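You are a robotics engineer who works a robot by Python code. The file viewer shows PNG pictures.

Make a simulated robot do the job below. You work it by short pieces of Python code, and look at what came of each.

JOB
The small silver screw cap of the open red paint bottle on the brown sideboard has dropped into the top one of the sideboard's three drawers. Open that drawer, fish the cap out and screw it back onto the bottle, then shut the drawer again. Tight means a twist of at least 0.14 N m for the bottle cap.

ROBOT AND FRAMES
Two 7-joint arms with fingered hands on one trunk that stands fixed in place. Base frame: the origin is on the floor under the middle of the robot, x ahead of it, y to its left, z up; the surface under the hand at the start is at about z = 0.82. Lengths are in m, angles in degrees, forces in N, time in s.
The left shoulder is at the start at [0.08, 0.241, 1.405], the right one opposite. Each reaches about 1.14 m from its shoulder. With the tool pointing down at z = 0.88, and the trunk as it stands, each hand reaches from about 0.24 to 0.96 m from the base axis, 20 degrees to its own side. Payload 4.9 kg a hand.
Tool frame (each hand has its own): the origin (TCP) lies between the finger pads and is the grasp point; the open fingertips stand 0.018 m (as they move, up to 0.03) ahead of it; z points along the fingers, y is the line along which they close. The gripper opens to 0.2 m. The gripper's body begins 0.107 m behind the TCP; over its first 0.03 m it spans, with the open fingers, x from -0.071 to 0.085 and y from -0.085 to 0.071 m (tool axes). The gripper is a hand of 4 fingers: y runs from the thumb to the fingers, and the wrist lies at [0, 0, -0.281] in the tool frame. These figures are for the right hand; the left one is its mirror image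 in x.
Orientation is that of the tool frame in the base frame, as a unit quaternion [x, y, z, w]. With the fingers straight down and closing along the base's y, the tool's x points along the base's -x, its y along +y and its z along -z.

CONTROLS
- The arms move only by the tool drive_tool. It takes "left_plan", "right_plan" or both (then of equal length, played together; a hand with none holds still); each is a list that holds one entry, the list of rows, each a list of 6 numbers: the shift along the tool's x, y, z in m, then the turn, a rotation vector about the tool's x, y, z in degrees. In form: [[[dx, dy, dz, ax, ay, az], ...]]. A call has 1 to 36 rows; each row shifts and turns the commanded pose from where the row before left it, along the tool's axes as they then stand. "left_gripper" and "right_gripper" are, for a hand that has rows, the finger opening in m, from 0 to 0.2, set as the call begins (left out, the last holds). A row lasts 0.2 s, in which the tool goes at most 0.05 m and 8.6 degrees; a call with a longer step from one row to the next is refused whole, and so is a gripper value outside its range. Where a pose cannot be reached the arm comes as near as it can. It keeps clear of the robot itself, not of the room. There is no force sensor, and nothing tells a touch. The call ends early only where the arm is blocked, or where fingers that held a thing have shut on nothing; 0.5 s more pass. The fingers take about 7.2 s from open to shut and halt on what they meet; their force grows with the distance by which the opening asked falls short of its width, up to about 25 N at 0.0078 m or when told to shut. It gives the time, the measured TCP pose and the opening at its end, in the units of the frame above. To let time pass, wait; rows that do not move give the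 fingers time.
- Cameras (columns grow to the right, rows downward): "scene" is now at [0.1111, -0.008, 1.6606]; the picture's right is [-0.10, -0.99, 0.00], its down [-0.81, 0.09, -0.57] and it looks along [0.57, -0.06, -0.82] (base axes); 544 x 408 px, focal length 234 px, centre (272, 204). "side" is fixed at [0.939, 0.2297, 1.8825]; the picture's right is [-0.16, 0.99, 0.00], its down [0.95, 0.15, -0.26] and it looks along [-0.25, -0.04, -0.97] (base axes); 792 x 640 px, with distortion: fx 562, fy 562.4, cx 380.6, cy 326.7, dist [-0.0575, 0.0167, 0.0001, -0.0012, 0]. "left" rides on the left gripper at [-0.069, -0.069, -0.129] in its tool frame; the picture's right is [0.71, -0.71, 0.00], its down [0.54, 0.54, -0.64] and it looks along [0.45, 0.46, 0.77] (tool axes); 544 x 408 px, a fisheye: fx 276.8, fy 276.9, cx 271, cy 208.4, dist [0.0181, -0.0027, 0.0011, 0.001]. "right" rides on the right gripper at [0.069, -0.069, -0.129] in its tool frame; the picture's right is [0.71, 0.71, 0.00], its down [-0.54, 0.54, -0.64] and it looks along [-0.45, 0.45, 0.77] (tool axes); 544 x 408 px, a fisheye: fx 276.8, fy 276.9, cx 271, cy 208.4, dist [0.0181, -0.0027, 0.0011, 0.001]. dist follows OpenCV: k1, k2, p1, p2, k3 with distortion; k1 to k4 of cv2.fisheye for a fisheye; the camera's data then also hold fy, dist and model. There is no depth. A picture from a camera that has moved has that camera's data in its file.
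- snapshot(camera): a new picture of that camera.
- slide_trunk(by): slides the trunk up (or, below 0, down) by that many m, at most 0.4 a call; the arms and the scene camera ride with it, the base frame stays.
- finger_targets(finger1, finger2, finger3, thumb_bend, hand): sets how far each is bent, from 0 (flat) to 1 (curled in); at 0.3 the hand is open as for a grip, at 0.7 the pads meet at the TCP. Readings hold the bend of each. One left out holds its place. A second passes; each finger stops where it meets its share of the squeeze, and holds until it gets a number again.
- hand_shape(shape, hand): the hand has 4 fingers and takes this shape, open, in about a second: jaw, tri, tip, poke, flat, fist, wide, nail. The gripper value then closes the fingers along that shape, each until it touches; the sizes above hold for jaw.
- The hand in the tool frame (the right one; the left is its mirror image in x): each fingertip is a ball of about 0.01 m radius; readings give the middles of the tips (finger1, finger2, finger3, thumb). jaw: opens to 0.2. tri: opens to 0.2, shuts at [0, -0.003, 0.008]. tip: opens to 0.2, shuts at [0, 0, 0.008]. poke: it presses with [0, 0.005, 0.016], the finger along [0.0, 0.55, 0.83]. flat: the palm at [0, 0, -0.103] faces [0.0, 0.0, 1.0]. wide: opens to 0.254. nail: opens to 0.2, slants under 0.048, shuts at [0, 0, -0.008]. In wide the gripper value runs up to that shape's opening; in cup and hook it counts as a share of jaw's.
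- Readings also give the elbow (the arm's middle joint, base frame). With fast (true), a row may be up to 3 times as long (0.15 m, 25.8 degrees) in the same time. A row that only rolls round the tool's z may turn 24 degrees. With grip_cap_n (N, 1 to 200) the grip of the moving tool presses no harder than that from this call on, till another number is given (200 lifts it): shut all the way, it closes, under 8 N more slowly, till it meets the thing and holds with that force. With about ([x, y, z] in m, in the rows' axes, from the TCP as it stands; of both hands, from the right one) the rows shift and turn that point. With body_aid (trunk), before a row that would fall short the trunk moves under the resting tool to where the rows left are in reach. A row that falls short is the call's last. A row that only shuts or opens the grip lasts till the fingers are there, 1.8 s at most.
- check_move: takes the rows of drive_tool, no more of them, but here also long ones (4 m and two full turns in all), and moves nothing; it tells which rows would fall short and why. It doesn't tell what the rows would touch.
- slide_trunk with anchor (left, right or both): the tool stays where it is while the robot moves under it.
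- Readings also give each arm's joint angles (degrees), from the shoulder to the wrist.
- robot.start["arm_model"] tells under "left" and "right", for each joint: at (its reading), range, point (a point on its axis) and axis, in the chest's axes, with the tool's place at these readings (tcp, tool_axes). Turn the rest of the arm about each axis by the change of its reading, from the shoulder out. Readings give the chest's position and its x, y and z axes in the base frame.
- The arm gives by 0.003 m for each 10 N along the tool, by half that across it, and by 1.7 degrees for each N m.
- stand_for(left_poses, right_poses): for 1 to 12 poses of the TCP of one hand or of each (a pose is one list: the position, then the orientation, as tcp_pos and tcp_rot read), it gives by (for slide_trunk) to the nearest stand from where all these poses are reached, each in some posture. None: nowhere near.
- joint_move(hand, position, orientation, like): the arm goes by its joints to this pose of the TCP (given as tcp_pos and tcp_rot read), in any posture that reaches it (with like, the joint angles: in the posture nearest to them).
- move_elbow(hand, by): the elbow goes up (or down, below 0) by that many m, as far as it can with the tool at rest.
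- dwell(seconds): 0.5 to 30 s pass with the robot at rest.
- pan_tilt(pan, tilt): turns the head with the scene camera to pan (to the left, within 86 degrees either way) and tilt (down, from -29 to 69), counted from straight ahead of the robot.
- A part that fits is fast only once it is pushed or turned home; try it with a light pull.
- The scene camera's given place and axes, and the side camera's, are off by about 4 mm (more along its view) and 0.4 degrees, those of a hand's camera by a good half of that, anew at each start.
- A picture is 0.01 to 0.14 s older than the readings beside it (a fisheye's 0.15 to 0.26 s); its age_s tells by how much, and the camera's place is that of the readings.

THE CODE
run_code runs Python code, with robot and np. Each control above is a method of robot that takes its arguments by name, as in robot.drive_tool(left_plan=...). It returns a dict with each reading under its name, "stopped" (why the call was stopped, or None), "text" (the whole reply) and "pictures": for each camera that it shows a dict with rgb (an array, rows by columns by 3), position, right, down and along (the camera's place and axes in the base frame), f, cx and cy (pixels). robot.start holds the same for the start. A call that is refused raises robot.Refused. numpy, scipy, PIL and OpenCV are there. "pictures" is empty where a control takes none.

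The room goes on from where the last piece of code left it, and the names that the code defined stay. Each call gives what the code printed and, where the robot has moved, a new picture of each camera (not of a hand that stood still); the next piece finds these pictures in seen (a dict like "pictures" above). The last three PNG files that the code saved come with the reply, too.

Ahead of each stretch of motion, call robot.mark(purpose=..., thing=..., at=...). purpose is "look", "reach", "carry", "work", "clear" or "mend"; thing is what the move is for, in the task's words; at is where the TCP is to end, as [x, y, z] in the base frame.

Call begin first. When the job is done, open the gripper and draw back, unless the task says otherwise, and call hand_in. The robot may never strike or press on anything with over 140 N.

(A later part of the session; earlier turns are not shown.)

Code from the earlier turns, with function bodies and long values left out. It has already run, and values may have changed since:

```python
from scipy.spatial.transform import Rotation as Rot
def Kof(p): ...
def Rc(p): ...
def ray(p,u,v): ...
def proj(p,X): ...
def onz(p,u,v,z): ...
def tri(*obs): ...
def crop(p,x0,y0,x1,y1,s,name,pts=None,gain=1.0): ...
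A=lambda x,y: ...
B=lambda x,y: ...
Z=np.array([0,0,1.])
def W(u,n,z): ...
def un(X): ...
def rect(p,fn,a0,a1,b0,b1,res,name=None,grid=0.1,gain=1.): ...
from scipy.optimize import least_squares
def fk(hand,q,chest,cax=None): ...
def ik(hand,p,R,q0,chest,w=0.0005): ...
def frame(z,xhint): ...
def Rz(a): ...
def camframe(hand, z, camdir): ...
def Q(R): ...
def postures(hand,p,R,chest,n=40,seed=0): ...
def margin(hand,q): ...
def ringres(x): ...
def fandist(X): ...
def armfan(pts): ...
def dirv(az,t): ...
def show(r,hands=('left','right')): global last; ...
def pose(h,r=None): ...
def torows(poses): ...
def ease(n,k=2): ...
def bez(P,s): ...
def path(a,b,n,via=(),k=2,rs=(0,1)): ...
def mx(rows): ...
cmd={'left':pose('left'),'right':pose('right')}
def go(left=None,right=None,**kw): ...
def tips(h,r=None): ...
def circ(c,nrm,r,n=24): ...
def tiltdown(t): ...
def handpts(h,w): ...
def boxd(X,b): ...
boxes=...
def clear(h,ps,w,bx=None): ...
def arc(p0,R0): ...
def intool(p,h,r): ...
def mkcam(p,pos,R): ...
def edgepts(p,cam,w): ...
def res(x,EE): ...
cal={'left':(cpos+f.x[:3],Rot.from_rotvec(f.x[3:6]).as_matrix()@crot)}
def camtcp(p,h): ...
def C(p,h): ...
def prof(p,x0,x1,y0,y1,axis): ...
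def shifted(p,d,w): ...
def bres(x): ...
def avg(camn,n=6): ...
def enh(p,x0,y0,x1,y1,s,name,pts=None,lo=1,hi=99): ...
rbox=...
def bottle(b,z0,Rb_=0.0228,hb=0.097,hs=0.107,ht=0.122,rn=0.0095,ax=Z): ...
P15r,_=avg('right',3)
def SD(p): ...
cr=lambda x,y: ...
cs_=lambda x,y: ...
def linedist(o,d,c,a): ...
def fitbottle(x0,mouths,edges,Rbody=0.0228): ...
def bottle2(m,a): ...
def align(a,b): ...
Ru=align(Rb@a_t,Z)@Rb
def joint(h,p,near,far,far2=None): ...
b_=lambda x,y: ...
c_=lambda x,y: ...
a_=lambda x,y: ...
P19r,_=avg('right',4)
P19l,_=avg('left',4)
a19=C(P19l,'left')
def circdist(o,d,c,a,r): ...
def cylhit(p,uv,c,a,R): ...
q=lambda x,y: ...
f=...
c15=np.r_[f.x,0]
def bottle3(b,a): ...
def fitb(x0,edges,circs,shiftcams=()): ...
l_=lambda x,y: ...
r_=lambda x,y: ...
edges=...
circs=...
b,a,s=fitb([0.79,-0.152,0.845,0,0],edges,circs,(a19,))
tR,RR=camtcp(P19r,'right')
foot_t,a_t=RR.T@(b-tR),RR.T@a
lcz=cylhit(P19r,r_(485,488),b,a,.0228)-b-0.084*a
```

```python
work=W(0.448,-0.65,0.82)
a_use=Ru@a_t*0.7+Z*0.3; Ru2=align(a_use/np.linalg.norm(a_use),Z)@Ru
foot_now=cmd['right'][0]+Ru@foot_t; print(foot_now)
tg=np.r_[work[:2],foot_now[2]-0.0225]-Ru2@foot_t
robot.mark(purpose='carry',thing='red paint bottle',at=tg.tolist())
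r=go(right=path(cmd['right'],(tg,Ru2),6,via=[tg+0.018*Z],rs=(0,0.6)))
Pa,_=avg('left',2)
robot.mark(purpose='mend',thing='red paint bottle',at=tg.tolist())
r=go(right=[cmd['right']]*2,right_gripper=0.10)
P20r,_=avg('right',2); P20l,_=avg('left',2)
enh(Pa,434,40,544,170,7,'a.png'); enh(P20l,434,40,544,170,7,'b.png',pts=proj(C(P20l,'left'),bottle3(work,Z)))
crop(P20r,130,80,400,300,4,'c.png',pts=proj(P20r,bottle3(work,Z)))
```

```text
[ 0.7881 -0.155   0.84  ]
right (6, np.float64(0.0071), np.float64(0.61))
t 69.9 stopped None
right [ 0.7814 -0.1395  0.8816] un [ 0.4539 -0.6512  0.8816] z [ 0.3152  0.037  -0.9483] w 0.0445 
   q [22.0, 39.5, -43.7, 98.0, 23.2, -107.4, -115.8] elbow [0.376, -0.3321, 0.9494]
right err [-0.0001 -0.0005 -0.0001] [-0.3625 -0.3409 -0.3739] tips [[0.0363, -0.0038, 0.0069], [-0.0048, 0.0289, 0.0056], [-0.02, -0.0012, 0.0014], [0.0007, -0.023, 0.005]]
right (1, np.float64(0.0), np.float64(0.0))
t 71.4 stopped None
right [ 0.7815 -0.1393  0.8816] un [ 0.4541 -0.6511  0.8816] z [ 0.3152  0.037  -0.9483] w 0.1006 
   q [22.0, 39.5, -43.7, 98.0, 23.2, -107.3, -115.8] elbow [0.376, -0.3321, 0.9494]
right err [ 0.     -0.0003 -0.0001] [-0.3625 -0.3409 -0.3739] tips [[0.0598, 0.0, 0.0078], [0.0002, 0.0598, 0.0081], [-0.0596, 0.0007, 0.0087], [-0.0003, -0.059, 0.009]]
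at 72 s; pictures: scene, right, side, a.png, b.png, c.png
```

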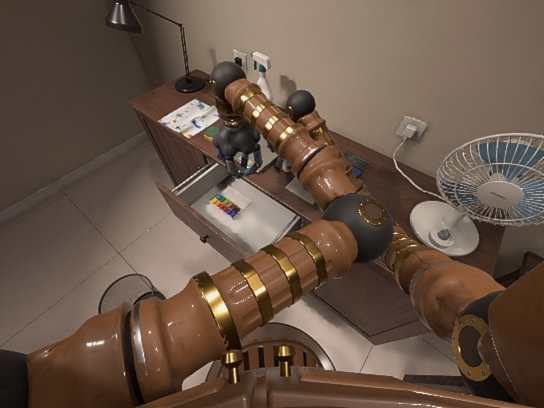

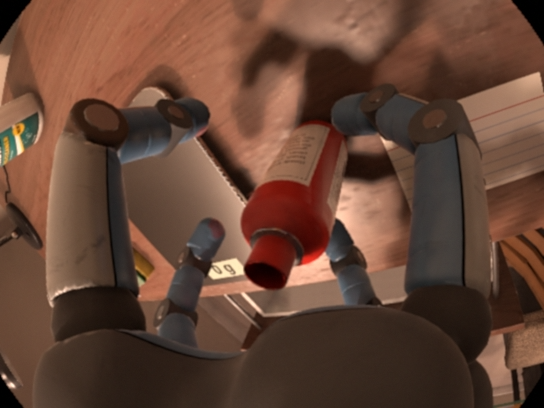

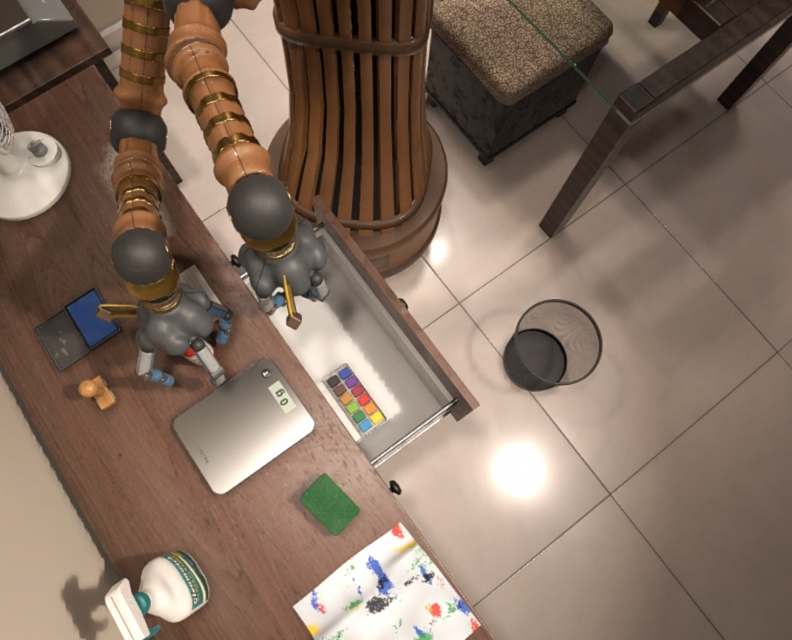

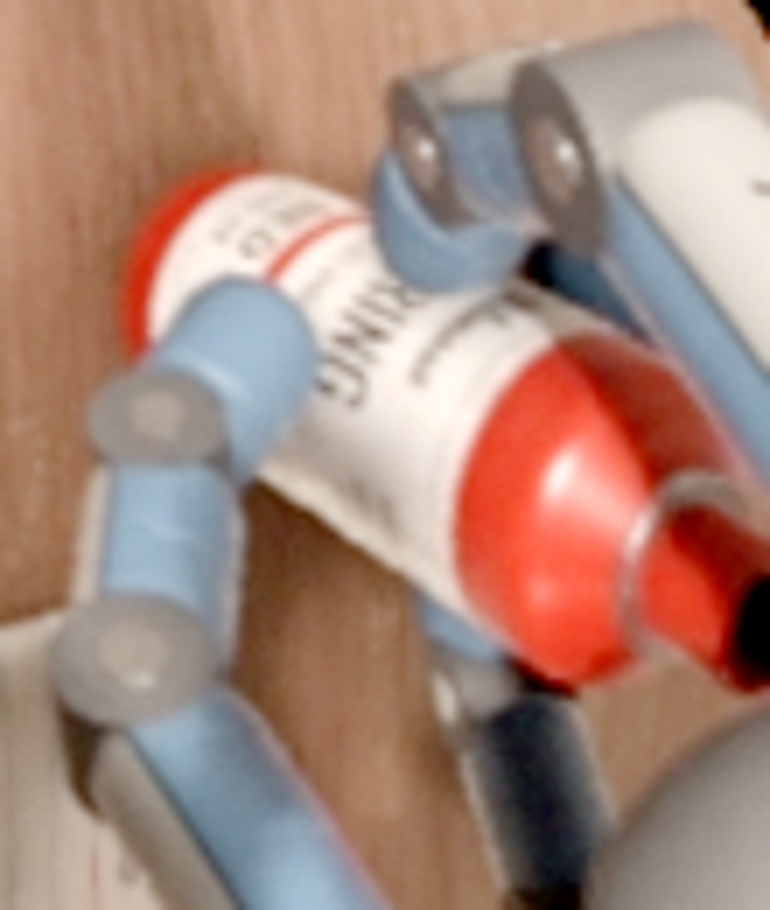

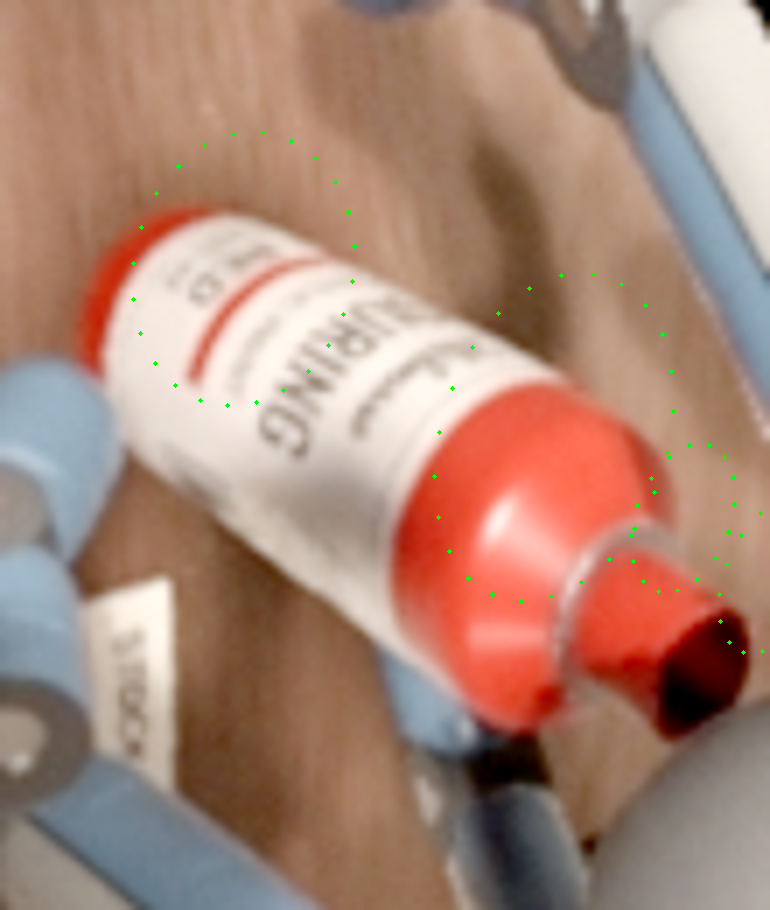

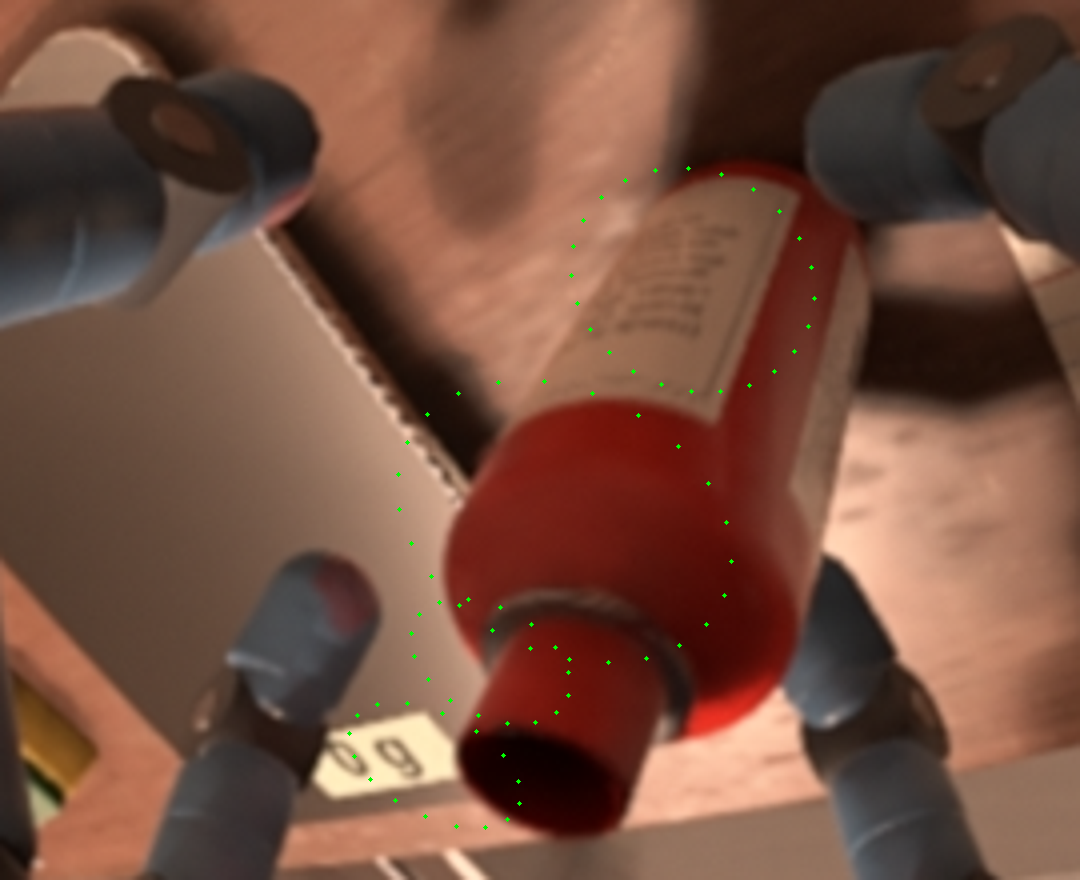

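```python
r_=lambda x,y:(129.5+x/4,79.5+y/4); l_=lambda x,y:(433.5+x/7,39.5+y/7)
f=least_squares(lambda x:[linedist(*ray(P20r,*r_(*e)),np.r_[x,0],Z)-0.0228 for e in ((510,420),(645,215),(868,320),(818,545))],work[:2]); print(f.x,f.fun); cR=f.x
a20=C(P20l,'left')
f=least_squares(lambda x:[linedist(*ray(a20,*l_(*e)),np.r_[x,0],Z)-0.0228 for e in ((330,257),(560,375),(150,465),(440,685))],work[:2]); print(f.x,f.fun); cL=f.x
mo,e=tri((P20r,*r_(543,783)),(a20,*l_(703,672))); print('mouth',mo,e)
print(camtcp(P20r,'right')[0]-cmd['right'][0],camtcp(P20l,'left')[0]-cmd['left'][0])
def handpts(h,w):
    rho=w/2+0.0095; out=[]
    for d in ((1,0),(0,1),(-1,0),(0,-1)):
        if d[1]==-1: ch_=[(0.055,-0.105,0.015),(0.074+(w-0.06)*0.36,-0.054,0.014),(rho+0.013,-0.023,0.012),(rho,0.008,0.0105)]
        else: ch_=[(0.055,-0.105,0.014),(0.0726+(w-0.06)*0.37,-0.048,0.0125),(rho+0.019,-0.008,0.011),(rho,0.008,0.01)]
        for a,b in zip(ch_[:-1],ch_[1:]):
            for s in np.linspace(0,1,6):
                r__,z_,rad=np.array(a)*(1-s)+np.array(b)*s; out.append([d[0]*r__,d[1]*r__,z_,rad])
    for a in np.radians(np.arange(0,360,15)):
        for z_ in (-0.115,-0.15): out.append([0.057*np.cos(a),0.057*np.sin(a),z_,0.012])
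    sx=-1 if h=='left' else 1
    out+= [[sx*0.072,-0.072,-0.135,0.018],[0,0,-0.2,0.04],[0,0,-0.24,0.05],[0,0,-0.281,0.052]]
    return np.array(out)
bw=np.r_[(cR+mo[:2])/2,0.8205]; print(bw,un(bw))
def botclear(h,ps,w):
    hp=handpts(h,w); o=[]
    for p,R in ps:
        X=hp[:,:3]@R.T+p; rr=np.linalg.norm(X[:,:2]-bw[:2],axis=1)
        d=np.minimum(np.hypot(rr-0.0228,np.maximum(X[:,2]-0.92,0)),np.hypot(rr-0.013,np.maximum(X[:,2]-0.947,0)))-hp[:,3]; o.append(round(float(d.min()),4))
    return o
AZ=12; TH=10
Rh=camframe('right',dirv(AZ,TH),dirv(AZ-90,0)); gh=np.r_[bw[:2],0.881]-0.007*dirv(AZ,TH)
psH=path(cmd['right'],(gh+0.010*Z,Rh),13,via=[np.r_[bw[:2]-[0.003,0],0.897]])
print(mx(torows(psH)),botclear('right',psH,0.1),clear('right',psH,0.1,rbox),clear('right',[(gh,Rh)],0.072,rbox))
def handgap(pr,Rr,w,ztcp=0.947):
    A_=handpts('right',w); X=A_[:,:3]@Rr.T+pr; B_=handpts('left',0.021)
    ra=np.linalg.norm(X[:,:2]-bw[:2],axis=1); rb=np.linalg.norm(B_[:,:2],axis=1); zb=ztcp-B_[:,2]+0.0025
    return (np.hypot(ra[:,None]-rb[None],X[:,2,None]-zb[None])-A_[:,3,None]-B_[None,:,3]).min()
print('gap between hands',handgap(gh,Rh,0.066))
print(robot.check_move(right_plan=[torows(psH)])['text'])
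```

```text
[ 0.7665 -0.144 ] [-0.0004  0.0004  0.0001 -0.0001]
[ 0.763  -0.1499] [ 0.     -0.     -0.0003  0.0003]
mouth [ 0.7637 -0.1452  0.9424] [0.0015, 0.0015]
[-0.0001  0.0005  0.0021] [-0.0017 -0.0017 -0.0008]
[ 0.7651 -0.1446  0.8205] [ 0.4387 -0.6432  0.8205]
(13, np.float64(0.004), np.float64(5.62)) [0.012, 0.0123, 0.0129, 0.0135, 0.0138, 0.0138, 0.0136, 0.0131, 0.0124, 0.0117, 0.011, 0.0103, 0.0099, 0.0097] {'top': 0.0072, 'scale': 0.0386, 'stamp': 0.1039, 'spray': 0.2788} {'top': 0.0044, 'scale': 0.0536, 'stamp': 0.1417, 'spray': 0.3316}
gap between hands 0.004953801858134373
every row is in reach
right fingertips at the last pose, as now bent (base frame): [[0.767, -0.188, 0.849], [0.749, -0.104, 0.849], [0.764, -0.101, 0.933], [0.781, -0.183, 0.932]]
at 76 s; pictures: scene, side
```

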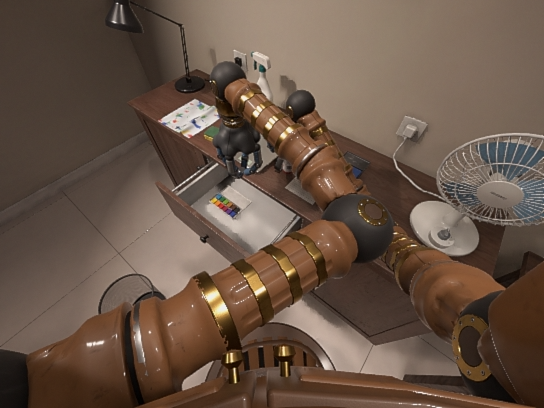

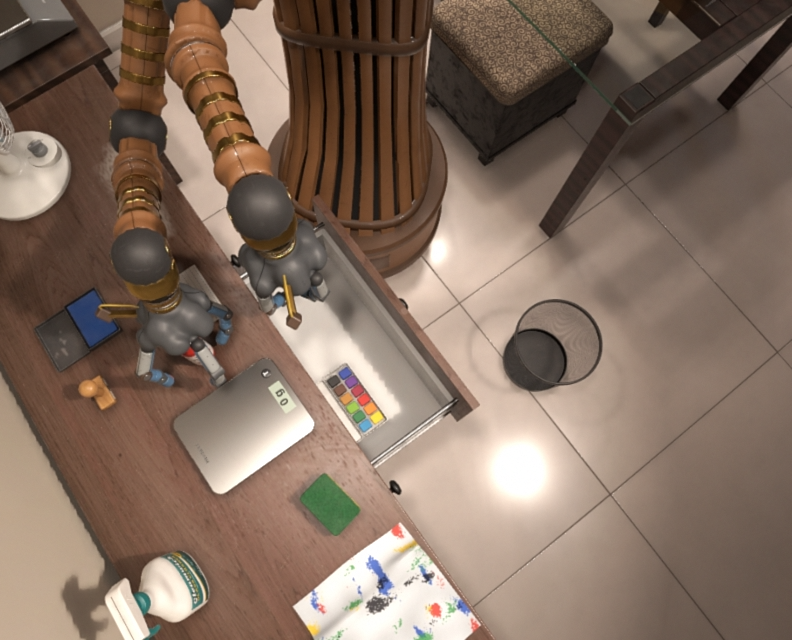

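```python
def armclear(h,ps):
    q=np.array(last[h+'_joint angles']); ch=np.array(last['chest position']); o=[]
    for p,R in ps:
        q,e=ik(h,p,R,q,ch); pts=fk(h,q,ch)[2]
        X=np.array([pts[3]*(1-s)+pts[5]*s for s in np.linspace(0,1,10)]); o.append((boxd(X,boxes['top']).min()-0.058,armfan(pts),*pts[3]))
    return np.array(o)
ac=armclear('right',psH); print(ac[::3])
if ac[:,0].min()>0.02:
    robot.mark(purpose='mend',thing='red paint bottle',at=gh.tolist())
    r=go(right=psH)
    P21r,_=avg('right',3); P21l,_=avg('left',3); P21s,_=avg('side',3)
    X=np.vstack([bottle3(bw,Z),tips('right')])
    crop(P21r,130,80,420,290,4,'a.png',pts=proj(P21r,X))
    crop(P21s,140,300,260,410,8,'b.png',pts=proj(SD(P21s),X))
    enh(P21l,384,30,544,230,5,'c.png',pts=proj(C(P21l,'left'),X))
    print(camtcp(P21r,'right')[0]-cmd['right'][0])
```

```text
[[ 0.0732  0.1377  0.377  -0.3315  0.9512]
 [ 0.0405  0.1582  0.3295 -0.3357  0.9142]
 [ 0.0536  0.1979  0.2439 -0.3161  0.8638]
 [ 0.0885  0.2268  0.1527 -0.2642  0.8324]
 [ 0.065   0.2385  0.0941 -0.218   0.8267]]
right (13, np.float64(0.004), np.float64(5.62))
t 78.7 stopped None
right [ 0.7566 -0.1451  0.8932] un [ 0.4324 -0.6376  0.8932] z [ 0.9633  0.2046 -0.174 ] w 0.1002 
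   q [43.3, -6.3, -45.3, 116.6, 16.5, -34.0, -155.3] elbow [0.0865, -0.2041, 0.8269]
right err [-0.0017  0.0009  0.001 ] [-0.0851  0.001   0.008 ] tips [[0.0598, 0.0, 0.0078], [0.0002, 0.0598, 0.0081], [-0.0596, 0.0007, 0.0087], [-0.0001, -0.0599, 0.0085]]
[-0.0007  0.0002  0.0025]
at 80 s; pictures: scene, right, side, a.png, b.png, c.png
```

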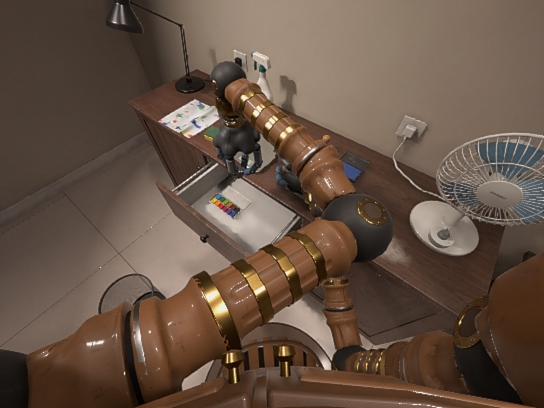

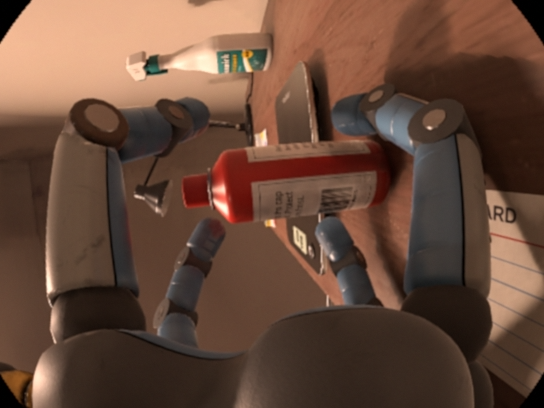

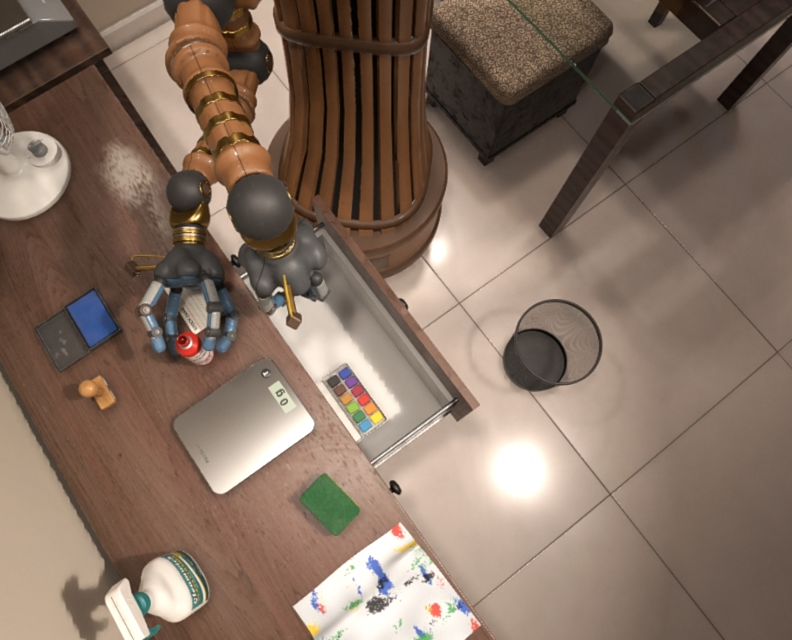

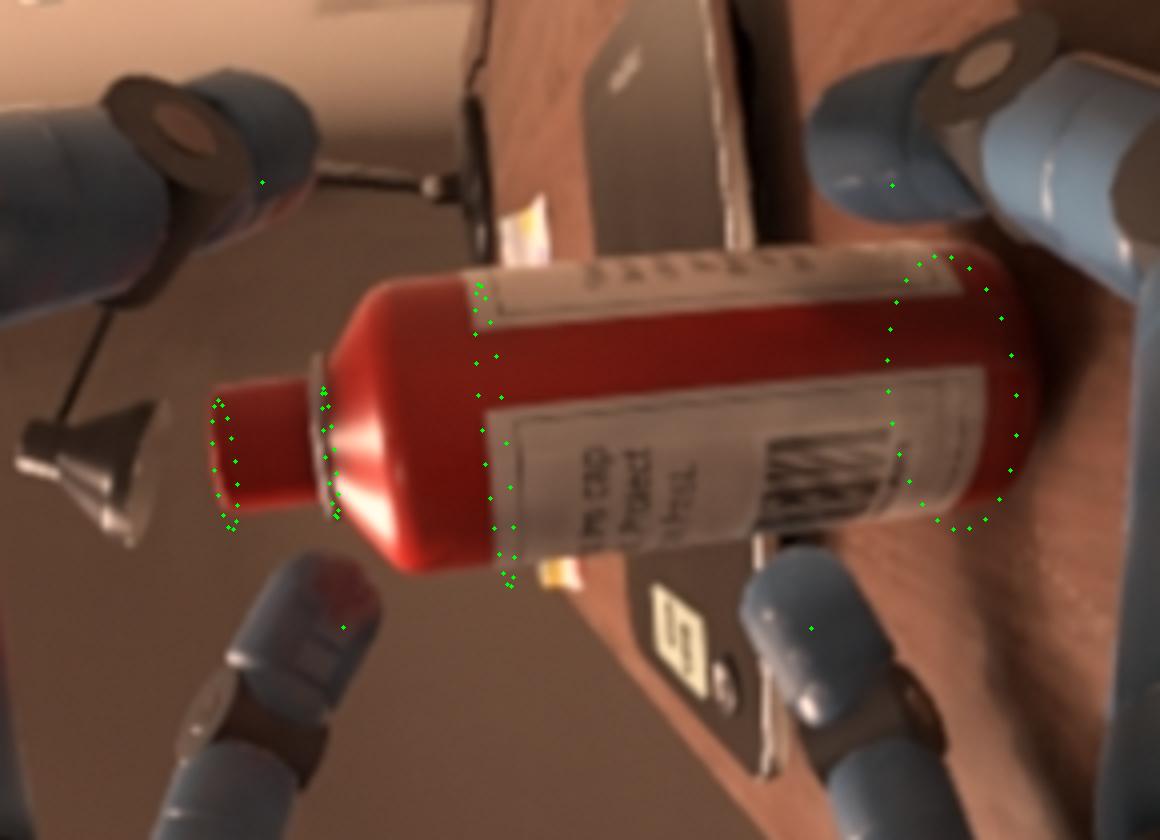

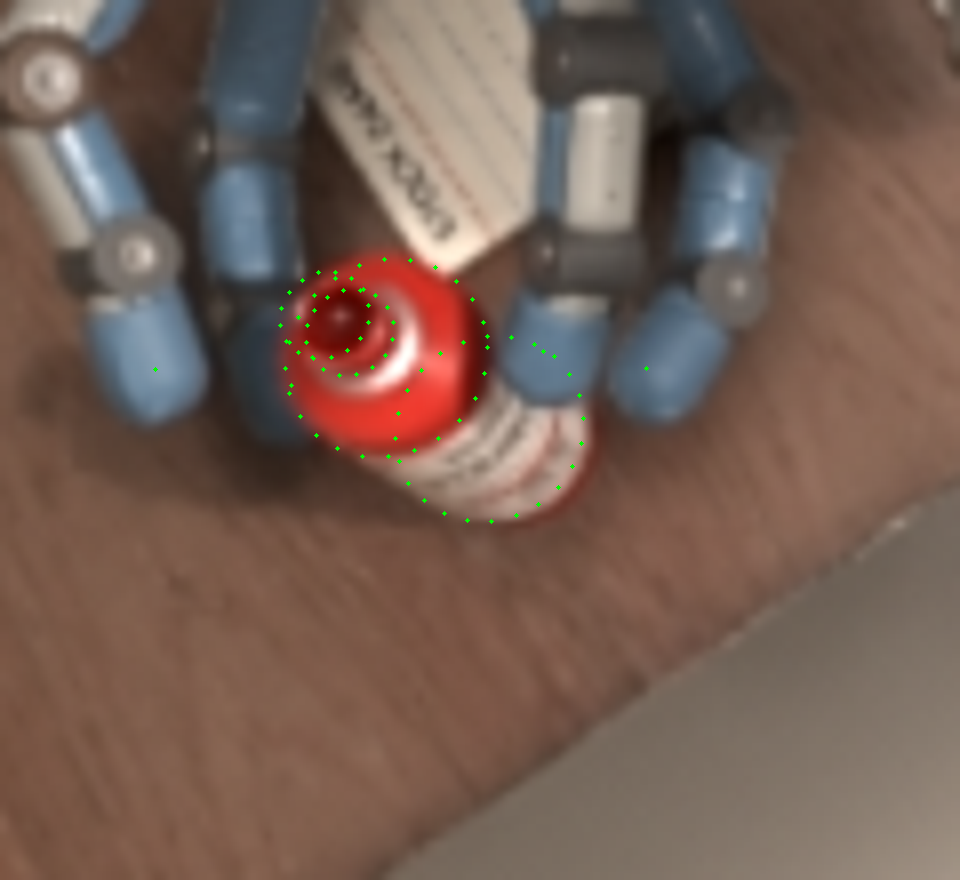

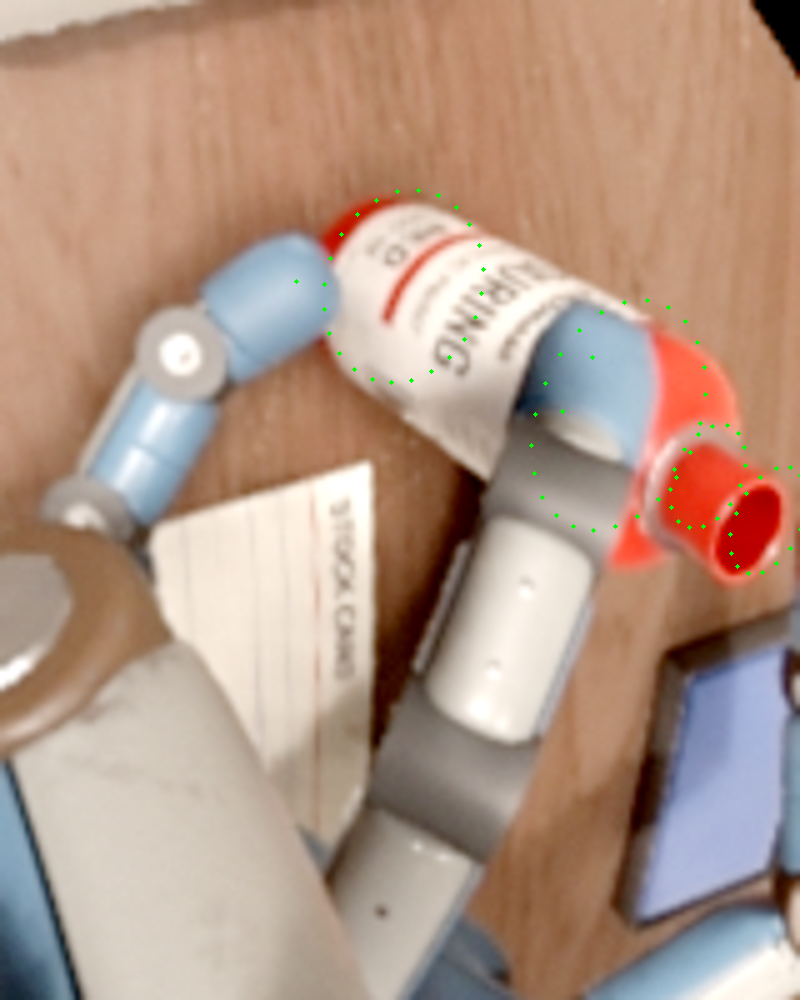

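```python
gh=gh+0.002*dirv(AZ,0)
robot.mark(purpose='reach',thing='red paint bottle',at=gh.tolist())
r=go(right=path(cmd['right'],(gh,Rh),5,k=2),right_gripper=0.065,grip_cap_n=10)
r=robot.dwell(seconds=0.6); show(r,('right',)); print(r['right_fingertips'],r['right_bend'])
P22r,_=avg('right',3); P22l,_=avg('left',3); P22s,_=avg('side',3)
X=np.vstack([bottle3(bw,Z),tips('right')])
crop(P22r,130,80,420,290,4,'a.png',pts=proj(P22r,X))
crop(P22s,140,300,260,410,8,'b.png',pts=proj(SD(P22s),X))
enh(P22l,384,30,544,230,5,'c.png',pts=proj(C(P22l,'left'),X))
print(camtcp(P22r,'right')[0]-cmd['right'][0])
```

```text
right (5, np.float64(0.0034), np.float64(0.0))
t 81.1 stopped None
right [ 0.7592 -0.1459  0.8817] un [ 0.4337 -0.64    0.8817] z [ 0.9628  0.2054 -0.1755] w 0.0681 
   q [42.9, -6.5, -44.9, 115.3, 17.4, -32.7, -156.2] elbow [0.0827, -0.204, 0.8269]
right err [-0.0011 -0.0003 -0.0005] [0.0129 0.1135 0.0367] tips [[0.0422, -0.0006, 0.007], [-0.0004, 0.0412, 0.0078], [-0.0399, 0.0011, 0.0073], [-0.0006, -0.0423, 0.0071]]
t 81.7 stopped None
right [ 0.7592 -0.146   0.8817] un [ 0.4336 -0.6401  0.8817] z [ 0.9628  0.2054 -0.1755] w 0.0644 
   q [43.0, -6.4, -44.9, 115.3, 17.3, -32.7, -156.2] elbow [0.0827, -0.204, 0.8269]
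[[0.0395, -0.0021, 0.0067], [-0.0021, 0.0396, 0.0068], [-0.0379, 0.0016, 0.0071], [0.0006, -0.0388, 0.0066]] [0.59, 0.59, 0.59, 0.57]
[-0.0012 -0.0003  0.0019]
at 83 s; pictures: scene, right, side, a.png, b.png, c.png
```

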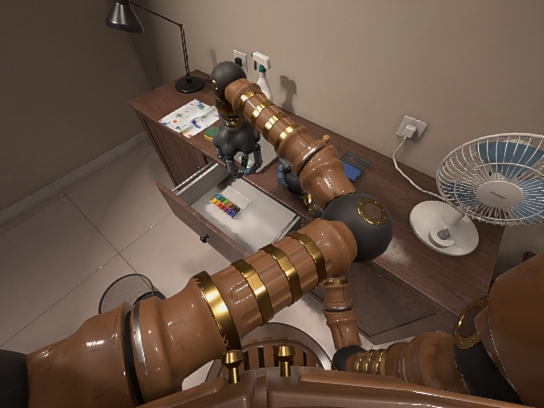

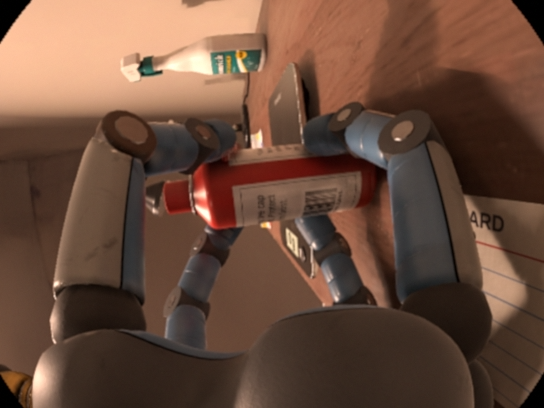

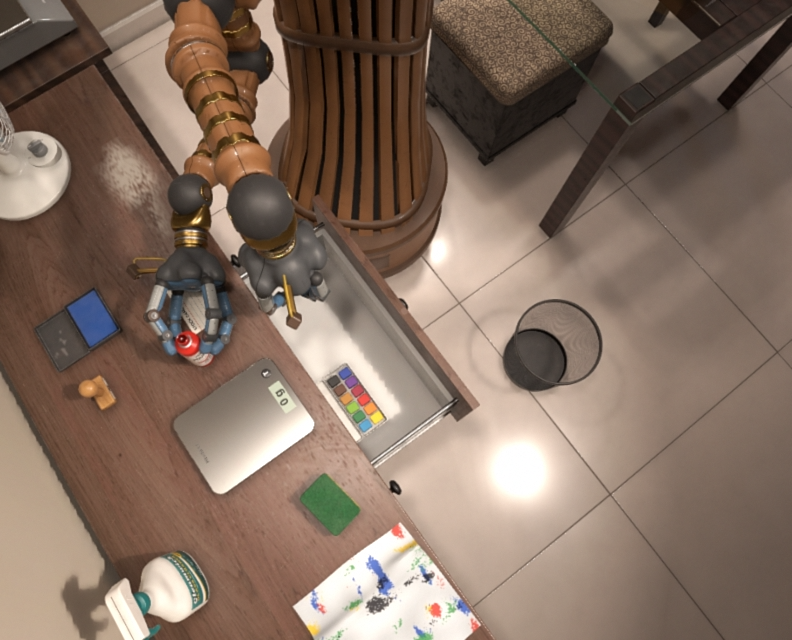

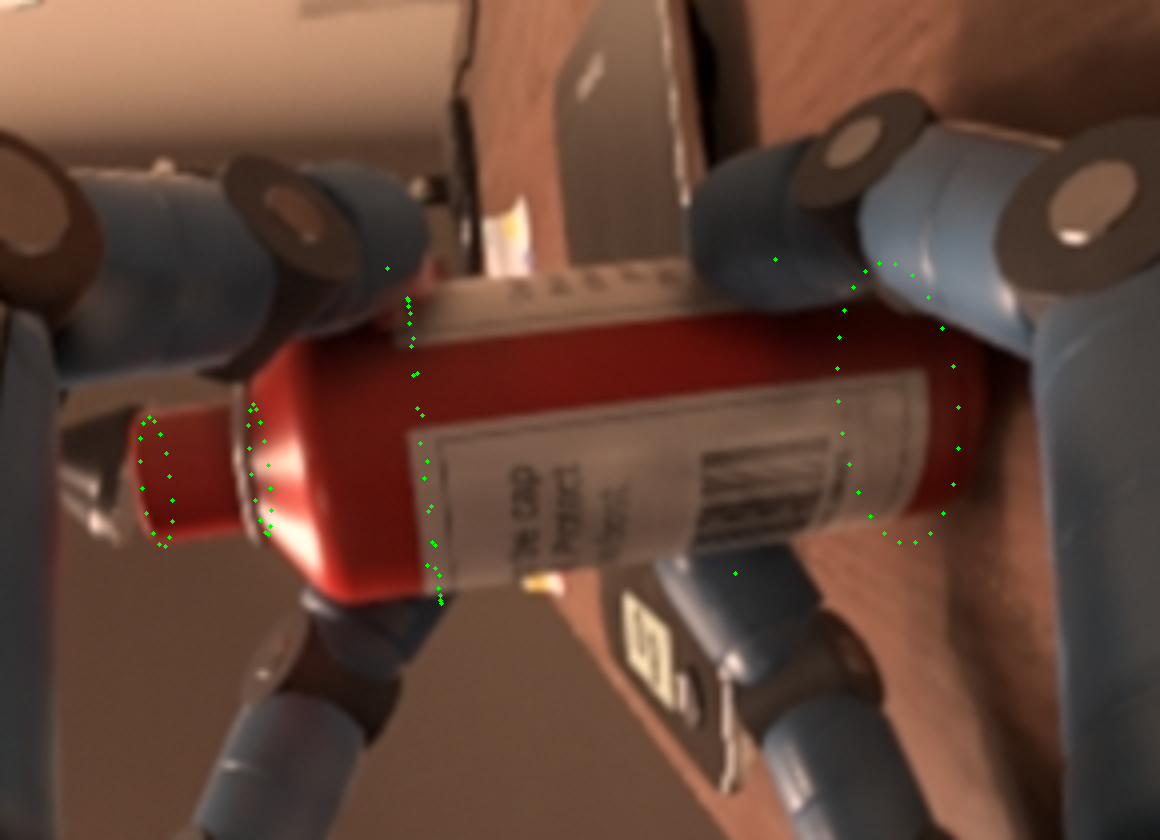

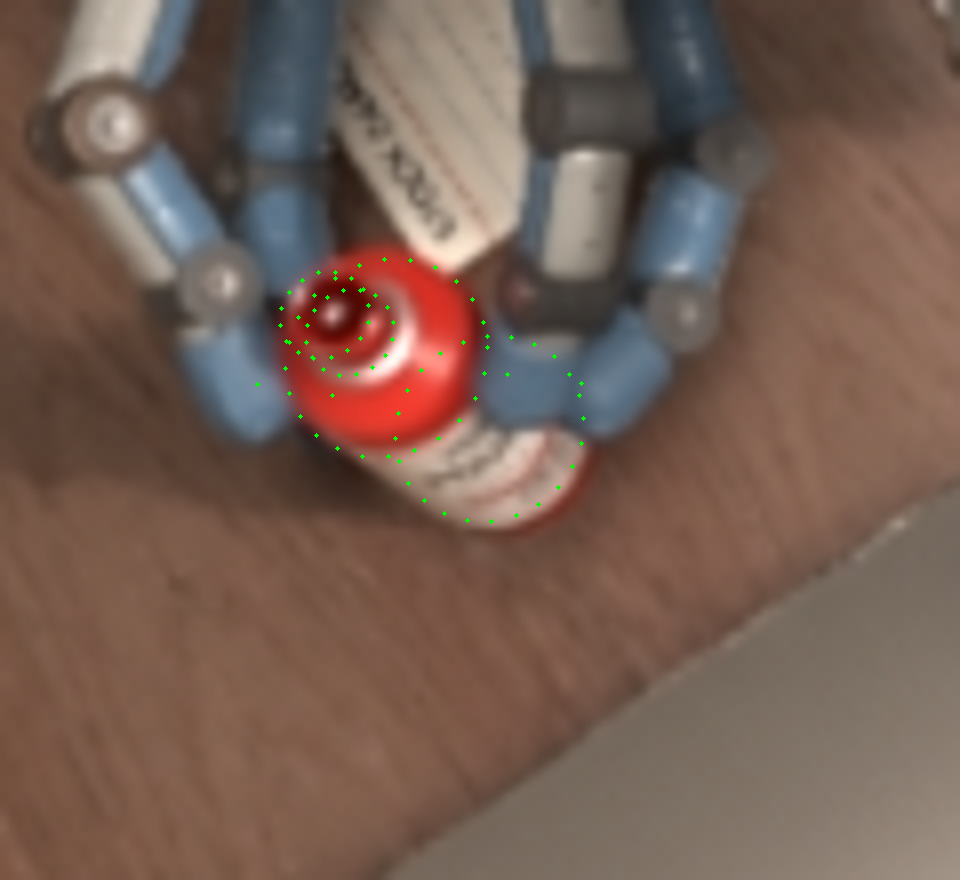

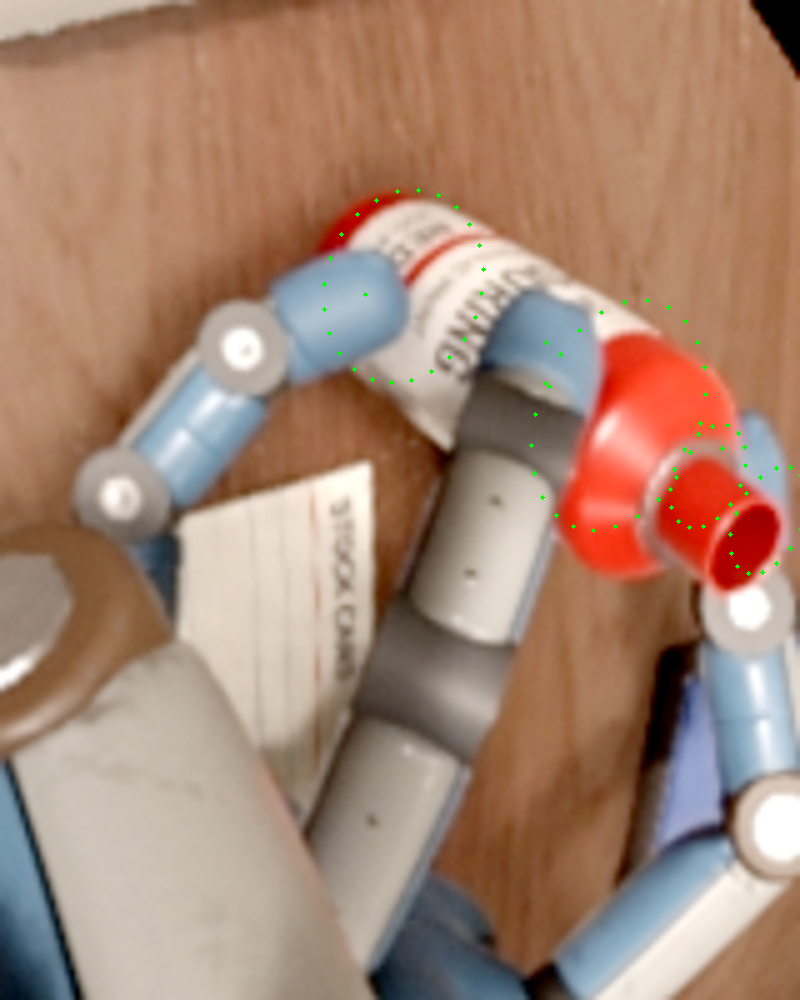

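```python
tcL=mkcam(P22l,*cal['left'])
o,d=ray(tcL,234.5+490/12,139.5+578/12)
for z in (0,0.002,0.004): print(o+d*(z-o[2])/d[2])
print(np.mean(last['left_fingertips'],0)*2)
cap_t=o+d*(0.002-o[2])/d[2]   # centre of the cap's top, tool frame
Rs=camframe('left',-Z,dirv(15,0))
mouth=np.array([0.7622,-0.146,0.945])
hov=mouth+Z*(0.0155+0.014)-Rs@cap_t
ps=path(cmd['left'],(hov,Rs),11,via=[cmd['left'][0]+[0.03,-0.04,0.04],hov+0.04*Z])
def handdist(psL,pr,wr=0.064,wl=0.021):
    A_=handpts('right',wr); X=A_[:,:3]@pr[1].T+pr[0]; B_=handpts('left',wl)
    return [round(float((np.linalg.norm(X[:,None]-(B_[:,:3]@R.T+p)[None],axis=2)-A_[:,3,None]-B_[None,:,3]).min()),4) for p,R in psL]
print(handdist(ps,cmd['right']))
ck=robot.check_move(left_plan=[torows(ps)+[[0,0,0.03,0,0,0],[0,0,0,0,0,150],[0,0,0,0,0,150]]])['text']; print(ck)
if ck.startswith('every'):
    robot.mark(purpose='carry',thing='silver screw cap',at=(hov-0.026*Z).tolist())
    r=go(left=ps)
    P23r,_=avg('right',4); P23l,_=avg('left',4)
    t,R=camtcp(P23l,'left'); print(t-hov, r['text'].split('left joints')[-1][:60])
    capX=np.vstack([circ(t+R@cap_t,Z,0.012),circ(t+R@cap_t-0.0155*Z,Z,0.012),circ(mouth,Z,0.0097)])
    enh(P23l,225,115,325,215,10,'a.png',pts=proj(C(P23l,'left'),capX))
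    enh(P23r,60,130,240,270,6,'b.png',pts=proj(P23r,capX))
```

```text
[-0.0015 -0.0043  0.    ]
[-0.0004 -0.0033  0.002 ]
[ 0.0006 -0.0024  0.004 ]
[-0.0001 -0.0043  0.0129]
[0.1064, 0.1034, 0.0947, 0.0768, 0.0579, 0.0392, 0.0308, 0.0294, 0.0294, 0.0308, 0.0285, 0.0256]
every row is in reach
left fingertips at the last pose, as now bent (base frame): [[0.749, -0.128, 0.941], [0.744, -0.152, 0.94], [0.768, -0.161, 0.941], [0.777, -0.133, 0.94]]
left (11, np.float64(0.0324), np.float64(0.78))
t 88.9 stopped None
left [ 0.7571 -0.1441  0.9767] un [ 0.4335 -0.6372  0.9767] z [ 0.0089  0.0005 -1.    ] w 0.0273 
   q [-60.1, 83.3, 80.7, 64.2, -79.8, -94.7, 147.0] elbow [0.3361, -0.1234, 1.2279]
left err [-0.002   0.0006  0.0002] [ 0.0307 -0.5113  0.1006] tips [[-0.0192, -0.0007, 0.0063], [-0.0006, 0.0149, 0.0073], [0.0198, -0.0009, 0.0059], [-0.0007, -0.0231, 0.0066]]
[-0.0016 -0.0017  0.0006]  allow a turn about the tool's z of: [330.0, -20.0]
trunk tr
at 89 s; pictures: scene, left, side, a.png, b.png
```

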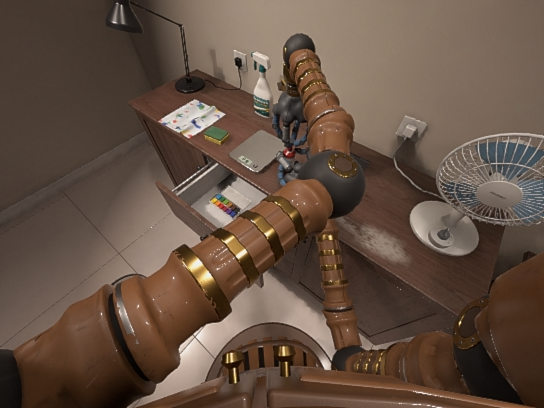

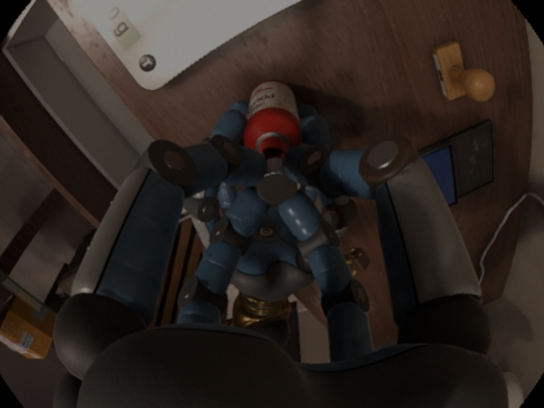

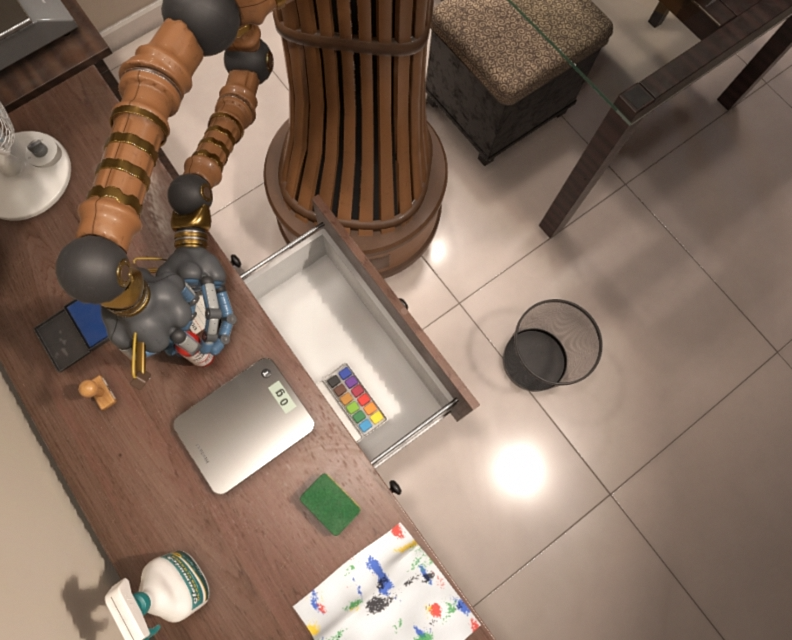

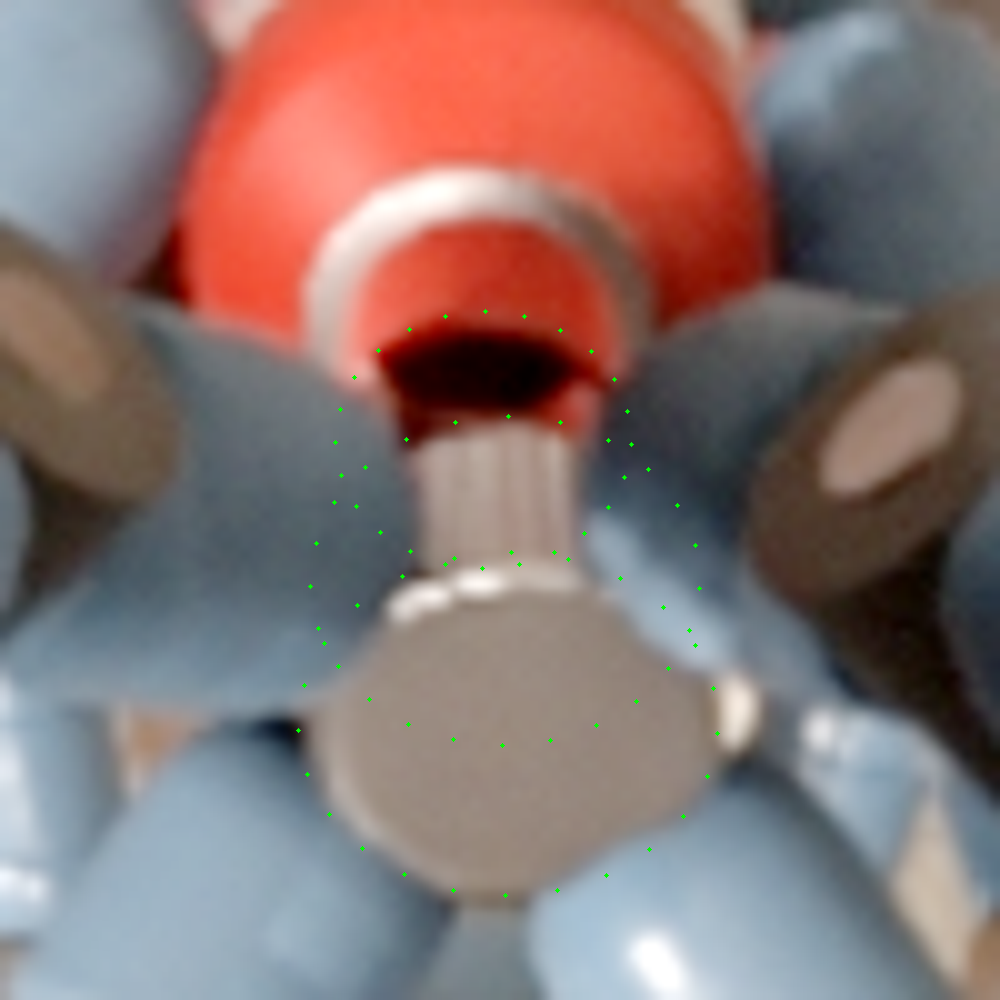

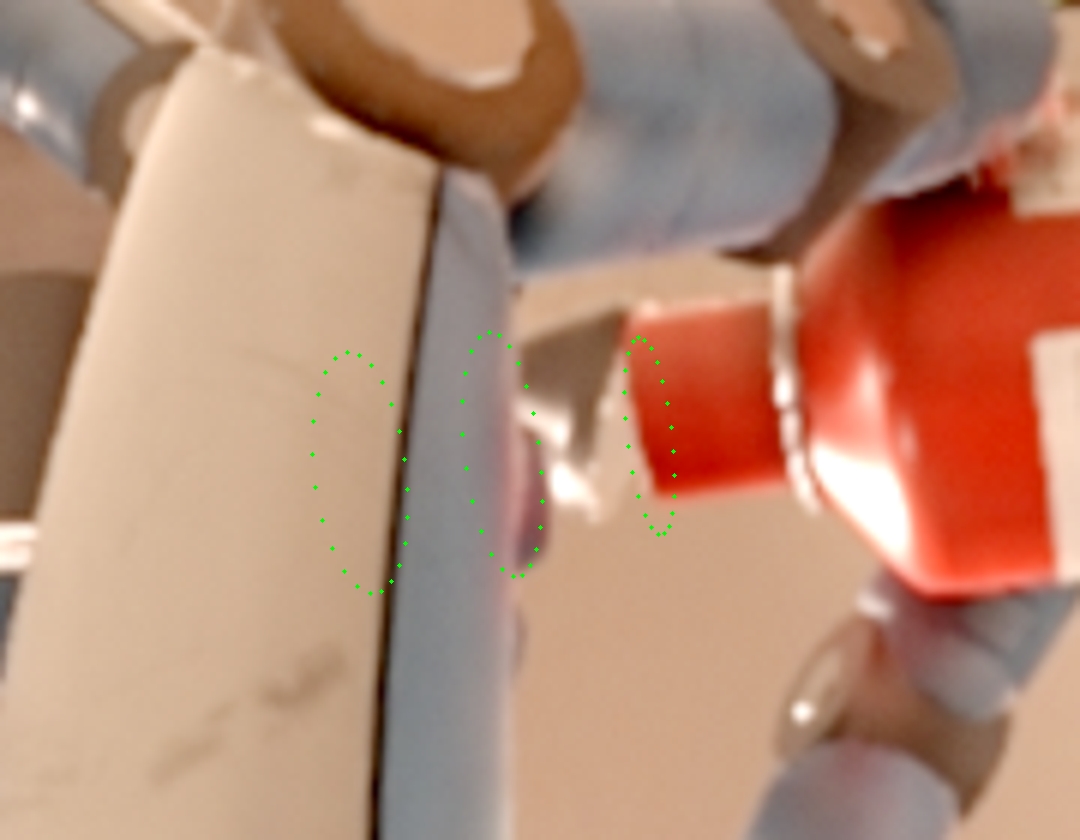

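```python
h2=hov+np.array([0.003,0.002,-0.008])
r=go(left=path(cmd['left'],(h2,Rs),3,k=1)+[(h2,Rs)])
P24r,_=avg('right',5); P24l,_=avg('left',6); r24=last
t,R=camtcp(P24l,'left'); print(t-h2, r['right_fingertips'],r['right_gripper_width'])
mouth=np.array([0.7645,-0.1455,0.945])
tipsL=np.array(r['left_fingertips'])@R.T+t
capX=np.vstack([circ(t+R@cap_t-0.0155*Z,Z,0.012),circ(mouth,Z,0.0097),tipsL])
enh(P24l,225,75,325,215,8,'a.png',pts=proj(C(P24l,'left'),np.vstack([capX,bottle3(mouth-0.1245*Z,Z)])))
enh(P24r,125,150,215,250,11,'b.png',pts=proj(P24r,capX))
Pc,_=avg('scene',5); crop(Pc,265,125,315,185,16,'c.png',pts=proj(Pc,[mouth,t+R@cap_t]),gain=1.3)
```

```text
left (4, np.float64(0.0044), np.float64(0.0))
t 90.0 stopped None
left [ 0.7613 -0.1423  0.9695] un [ 0.4377 -0.6389  0.9695] z [ 0.0079  0.0023 -1.    ] w 0.0273 
   q [-59.6, 82.7, 80.9, 63.6, -79.3, -94.2, 147.1] elbow [0.341, -0.1231, 1.2231]
left err [-0.0008  0.0004  0.001 ] [ 0.1299 -0.454   0.1006] tips [[-0.0192, -0.0007, 0.0063], [-0.0006, 0.0149, 0.0073], [0.0198, -0.0009, 0.0059], [-0.0007, -0.0231, 0.0066]]
[-0.0012 -0.0017 -0.0002] [[0.0405, -0.0016, 0.0088], [-0.0025, 0.0409, 0.0071], [-0.0403, 0.0009, 0.0076], [0.0002, -0.0405, 0.0081]] 0.061
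at 90 s; pictures: scene, left, side, a.png, b.png, c.png
```

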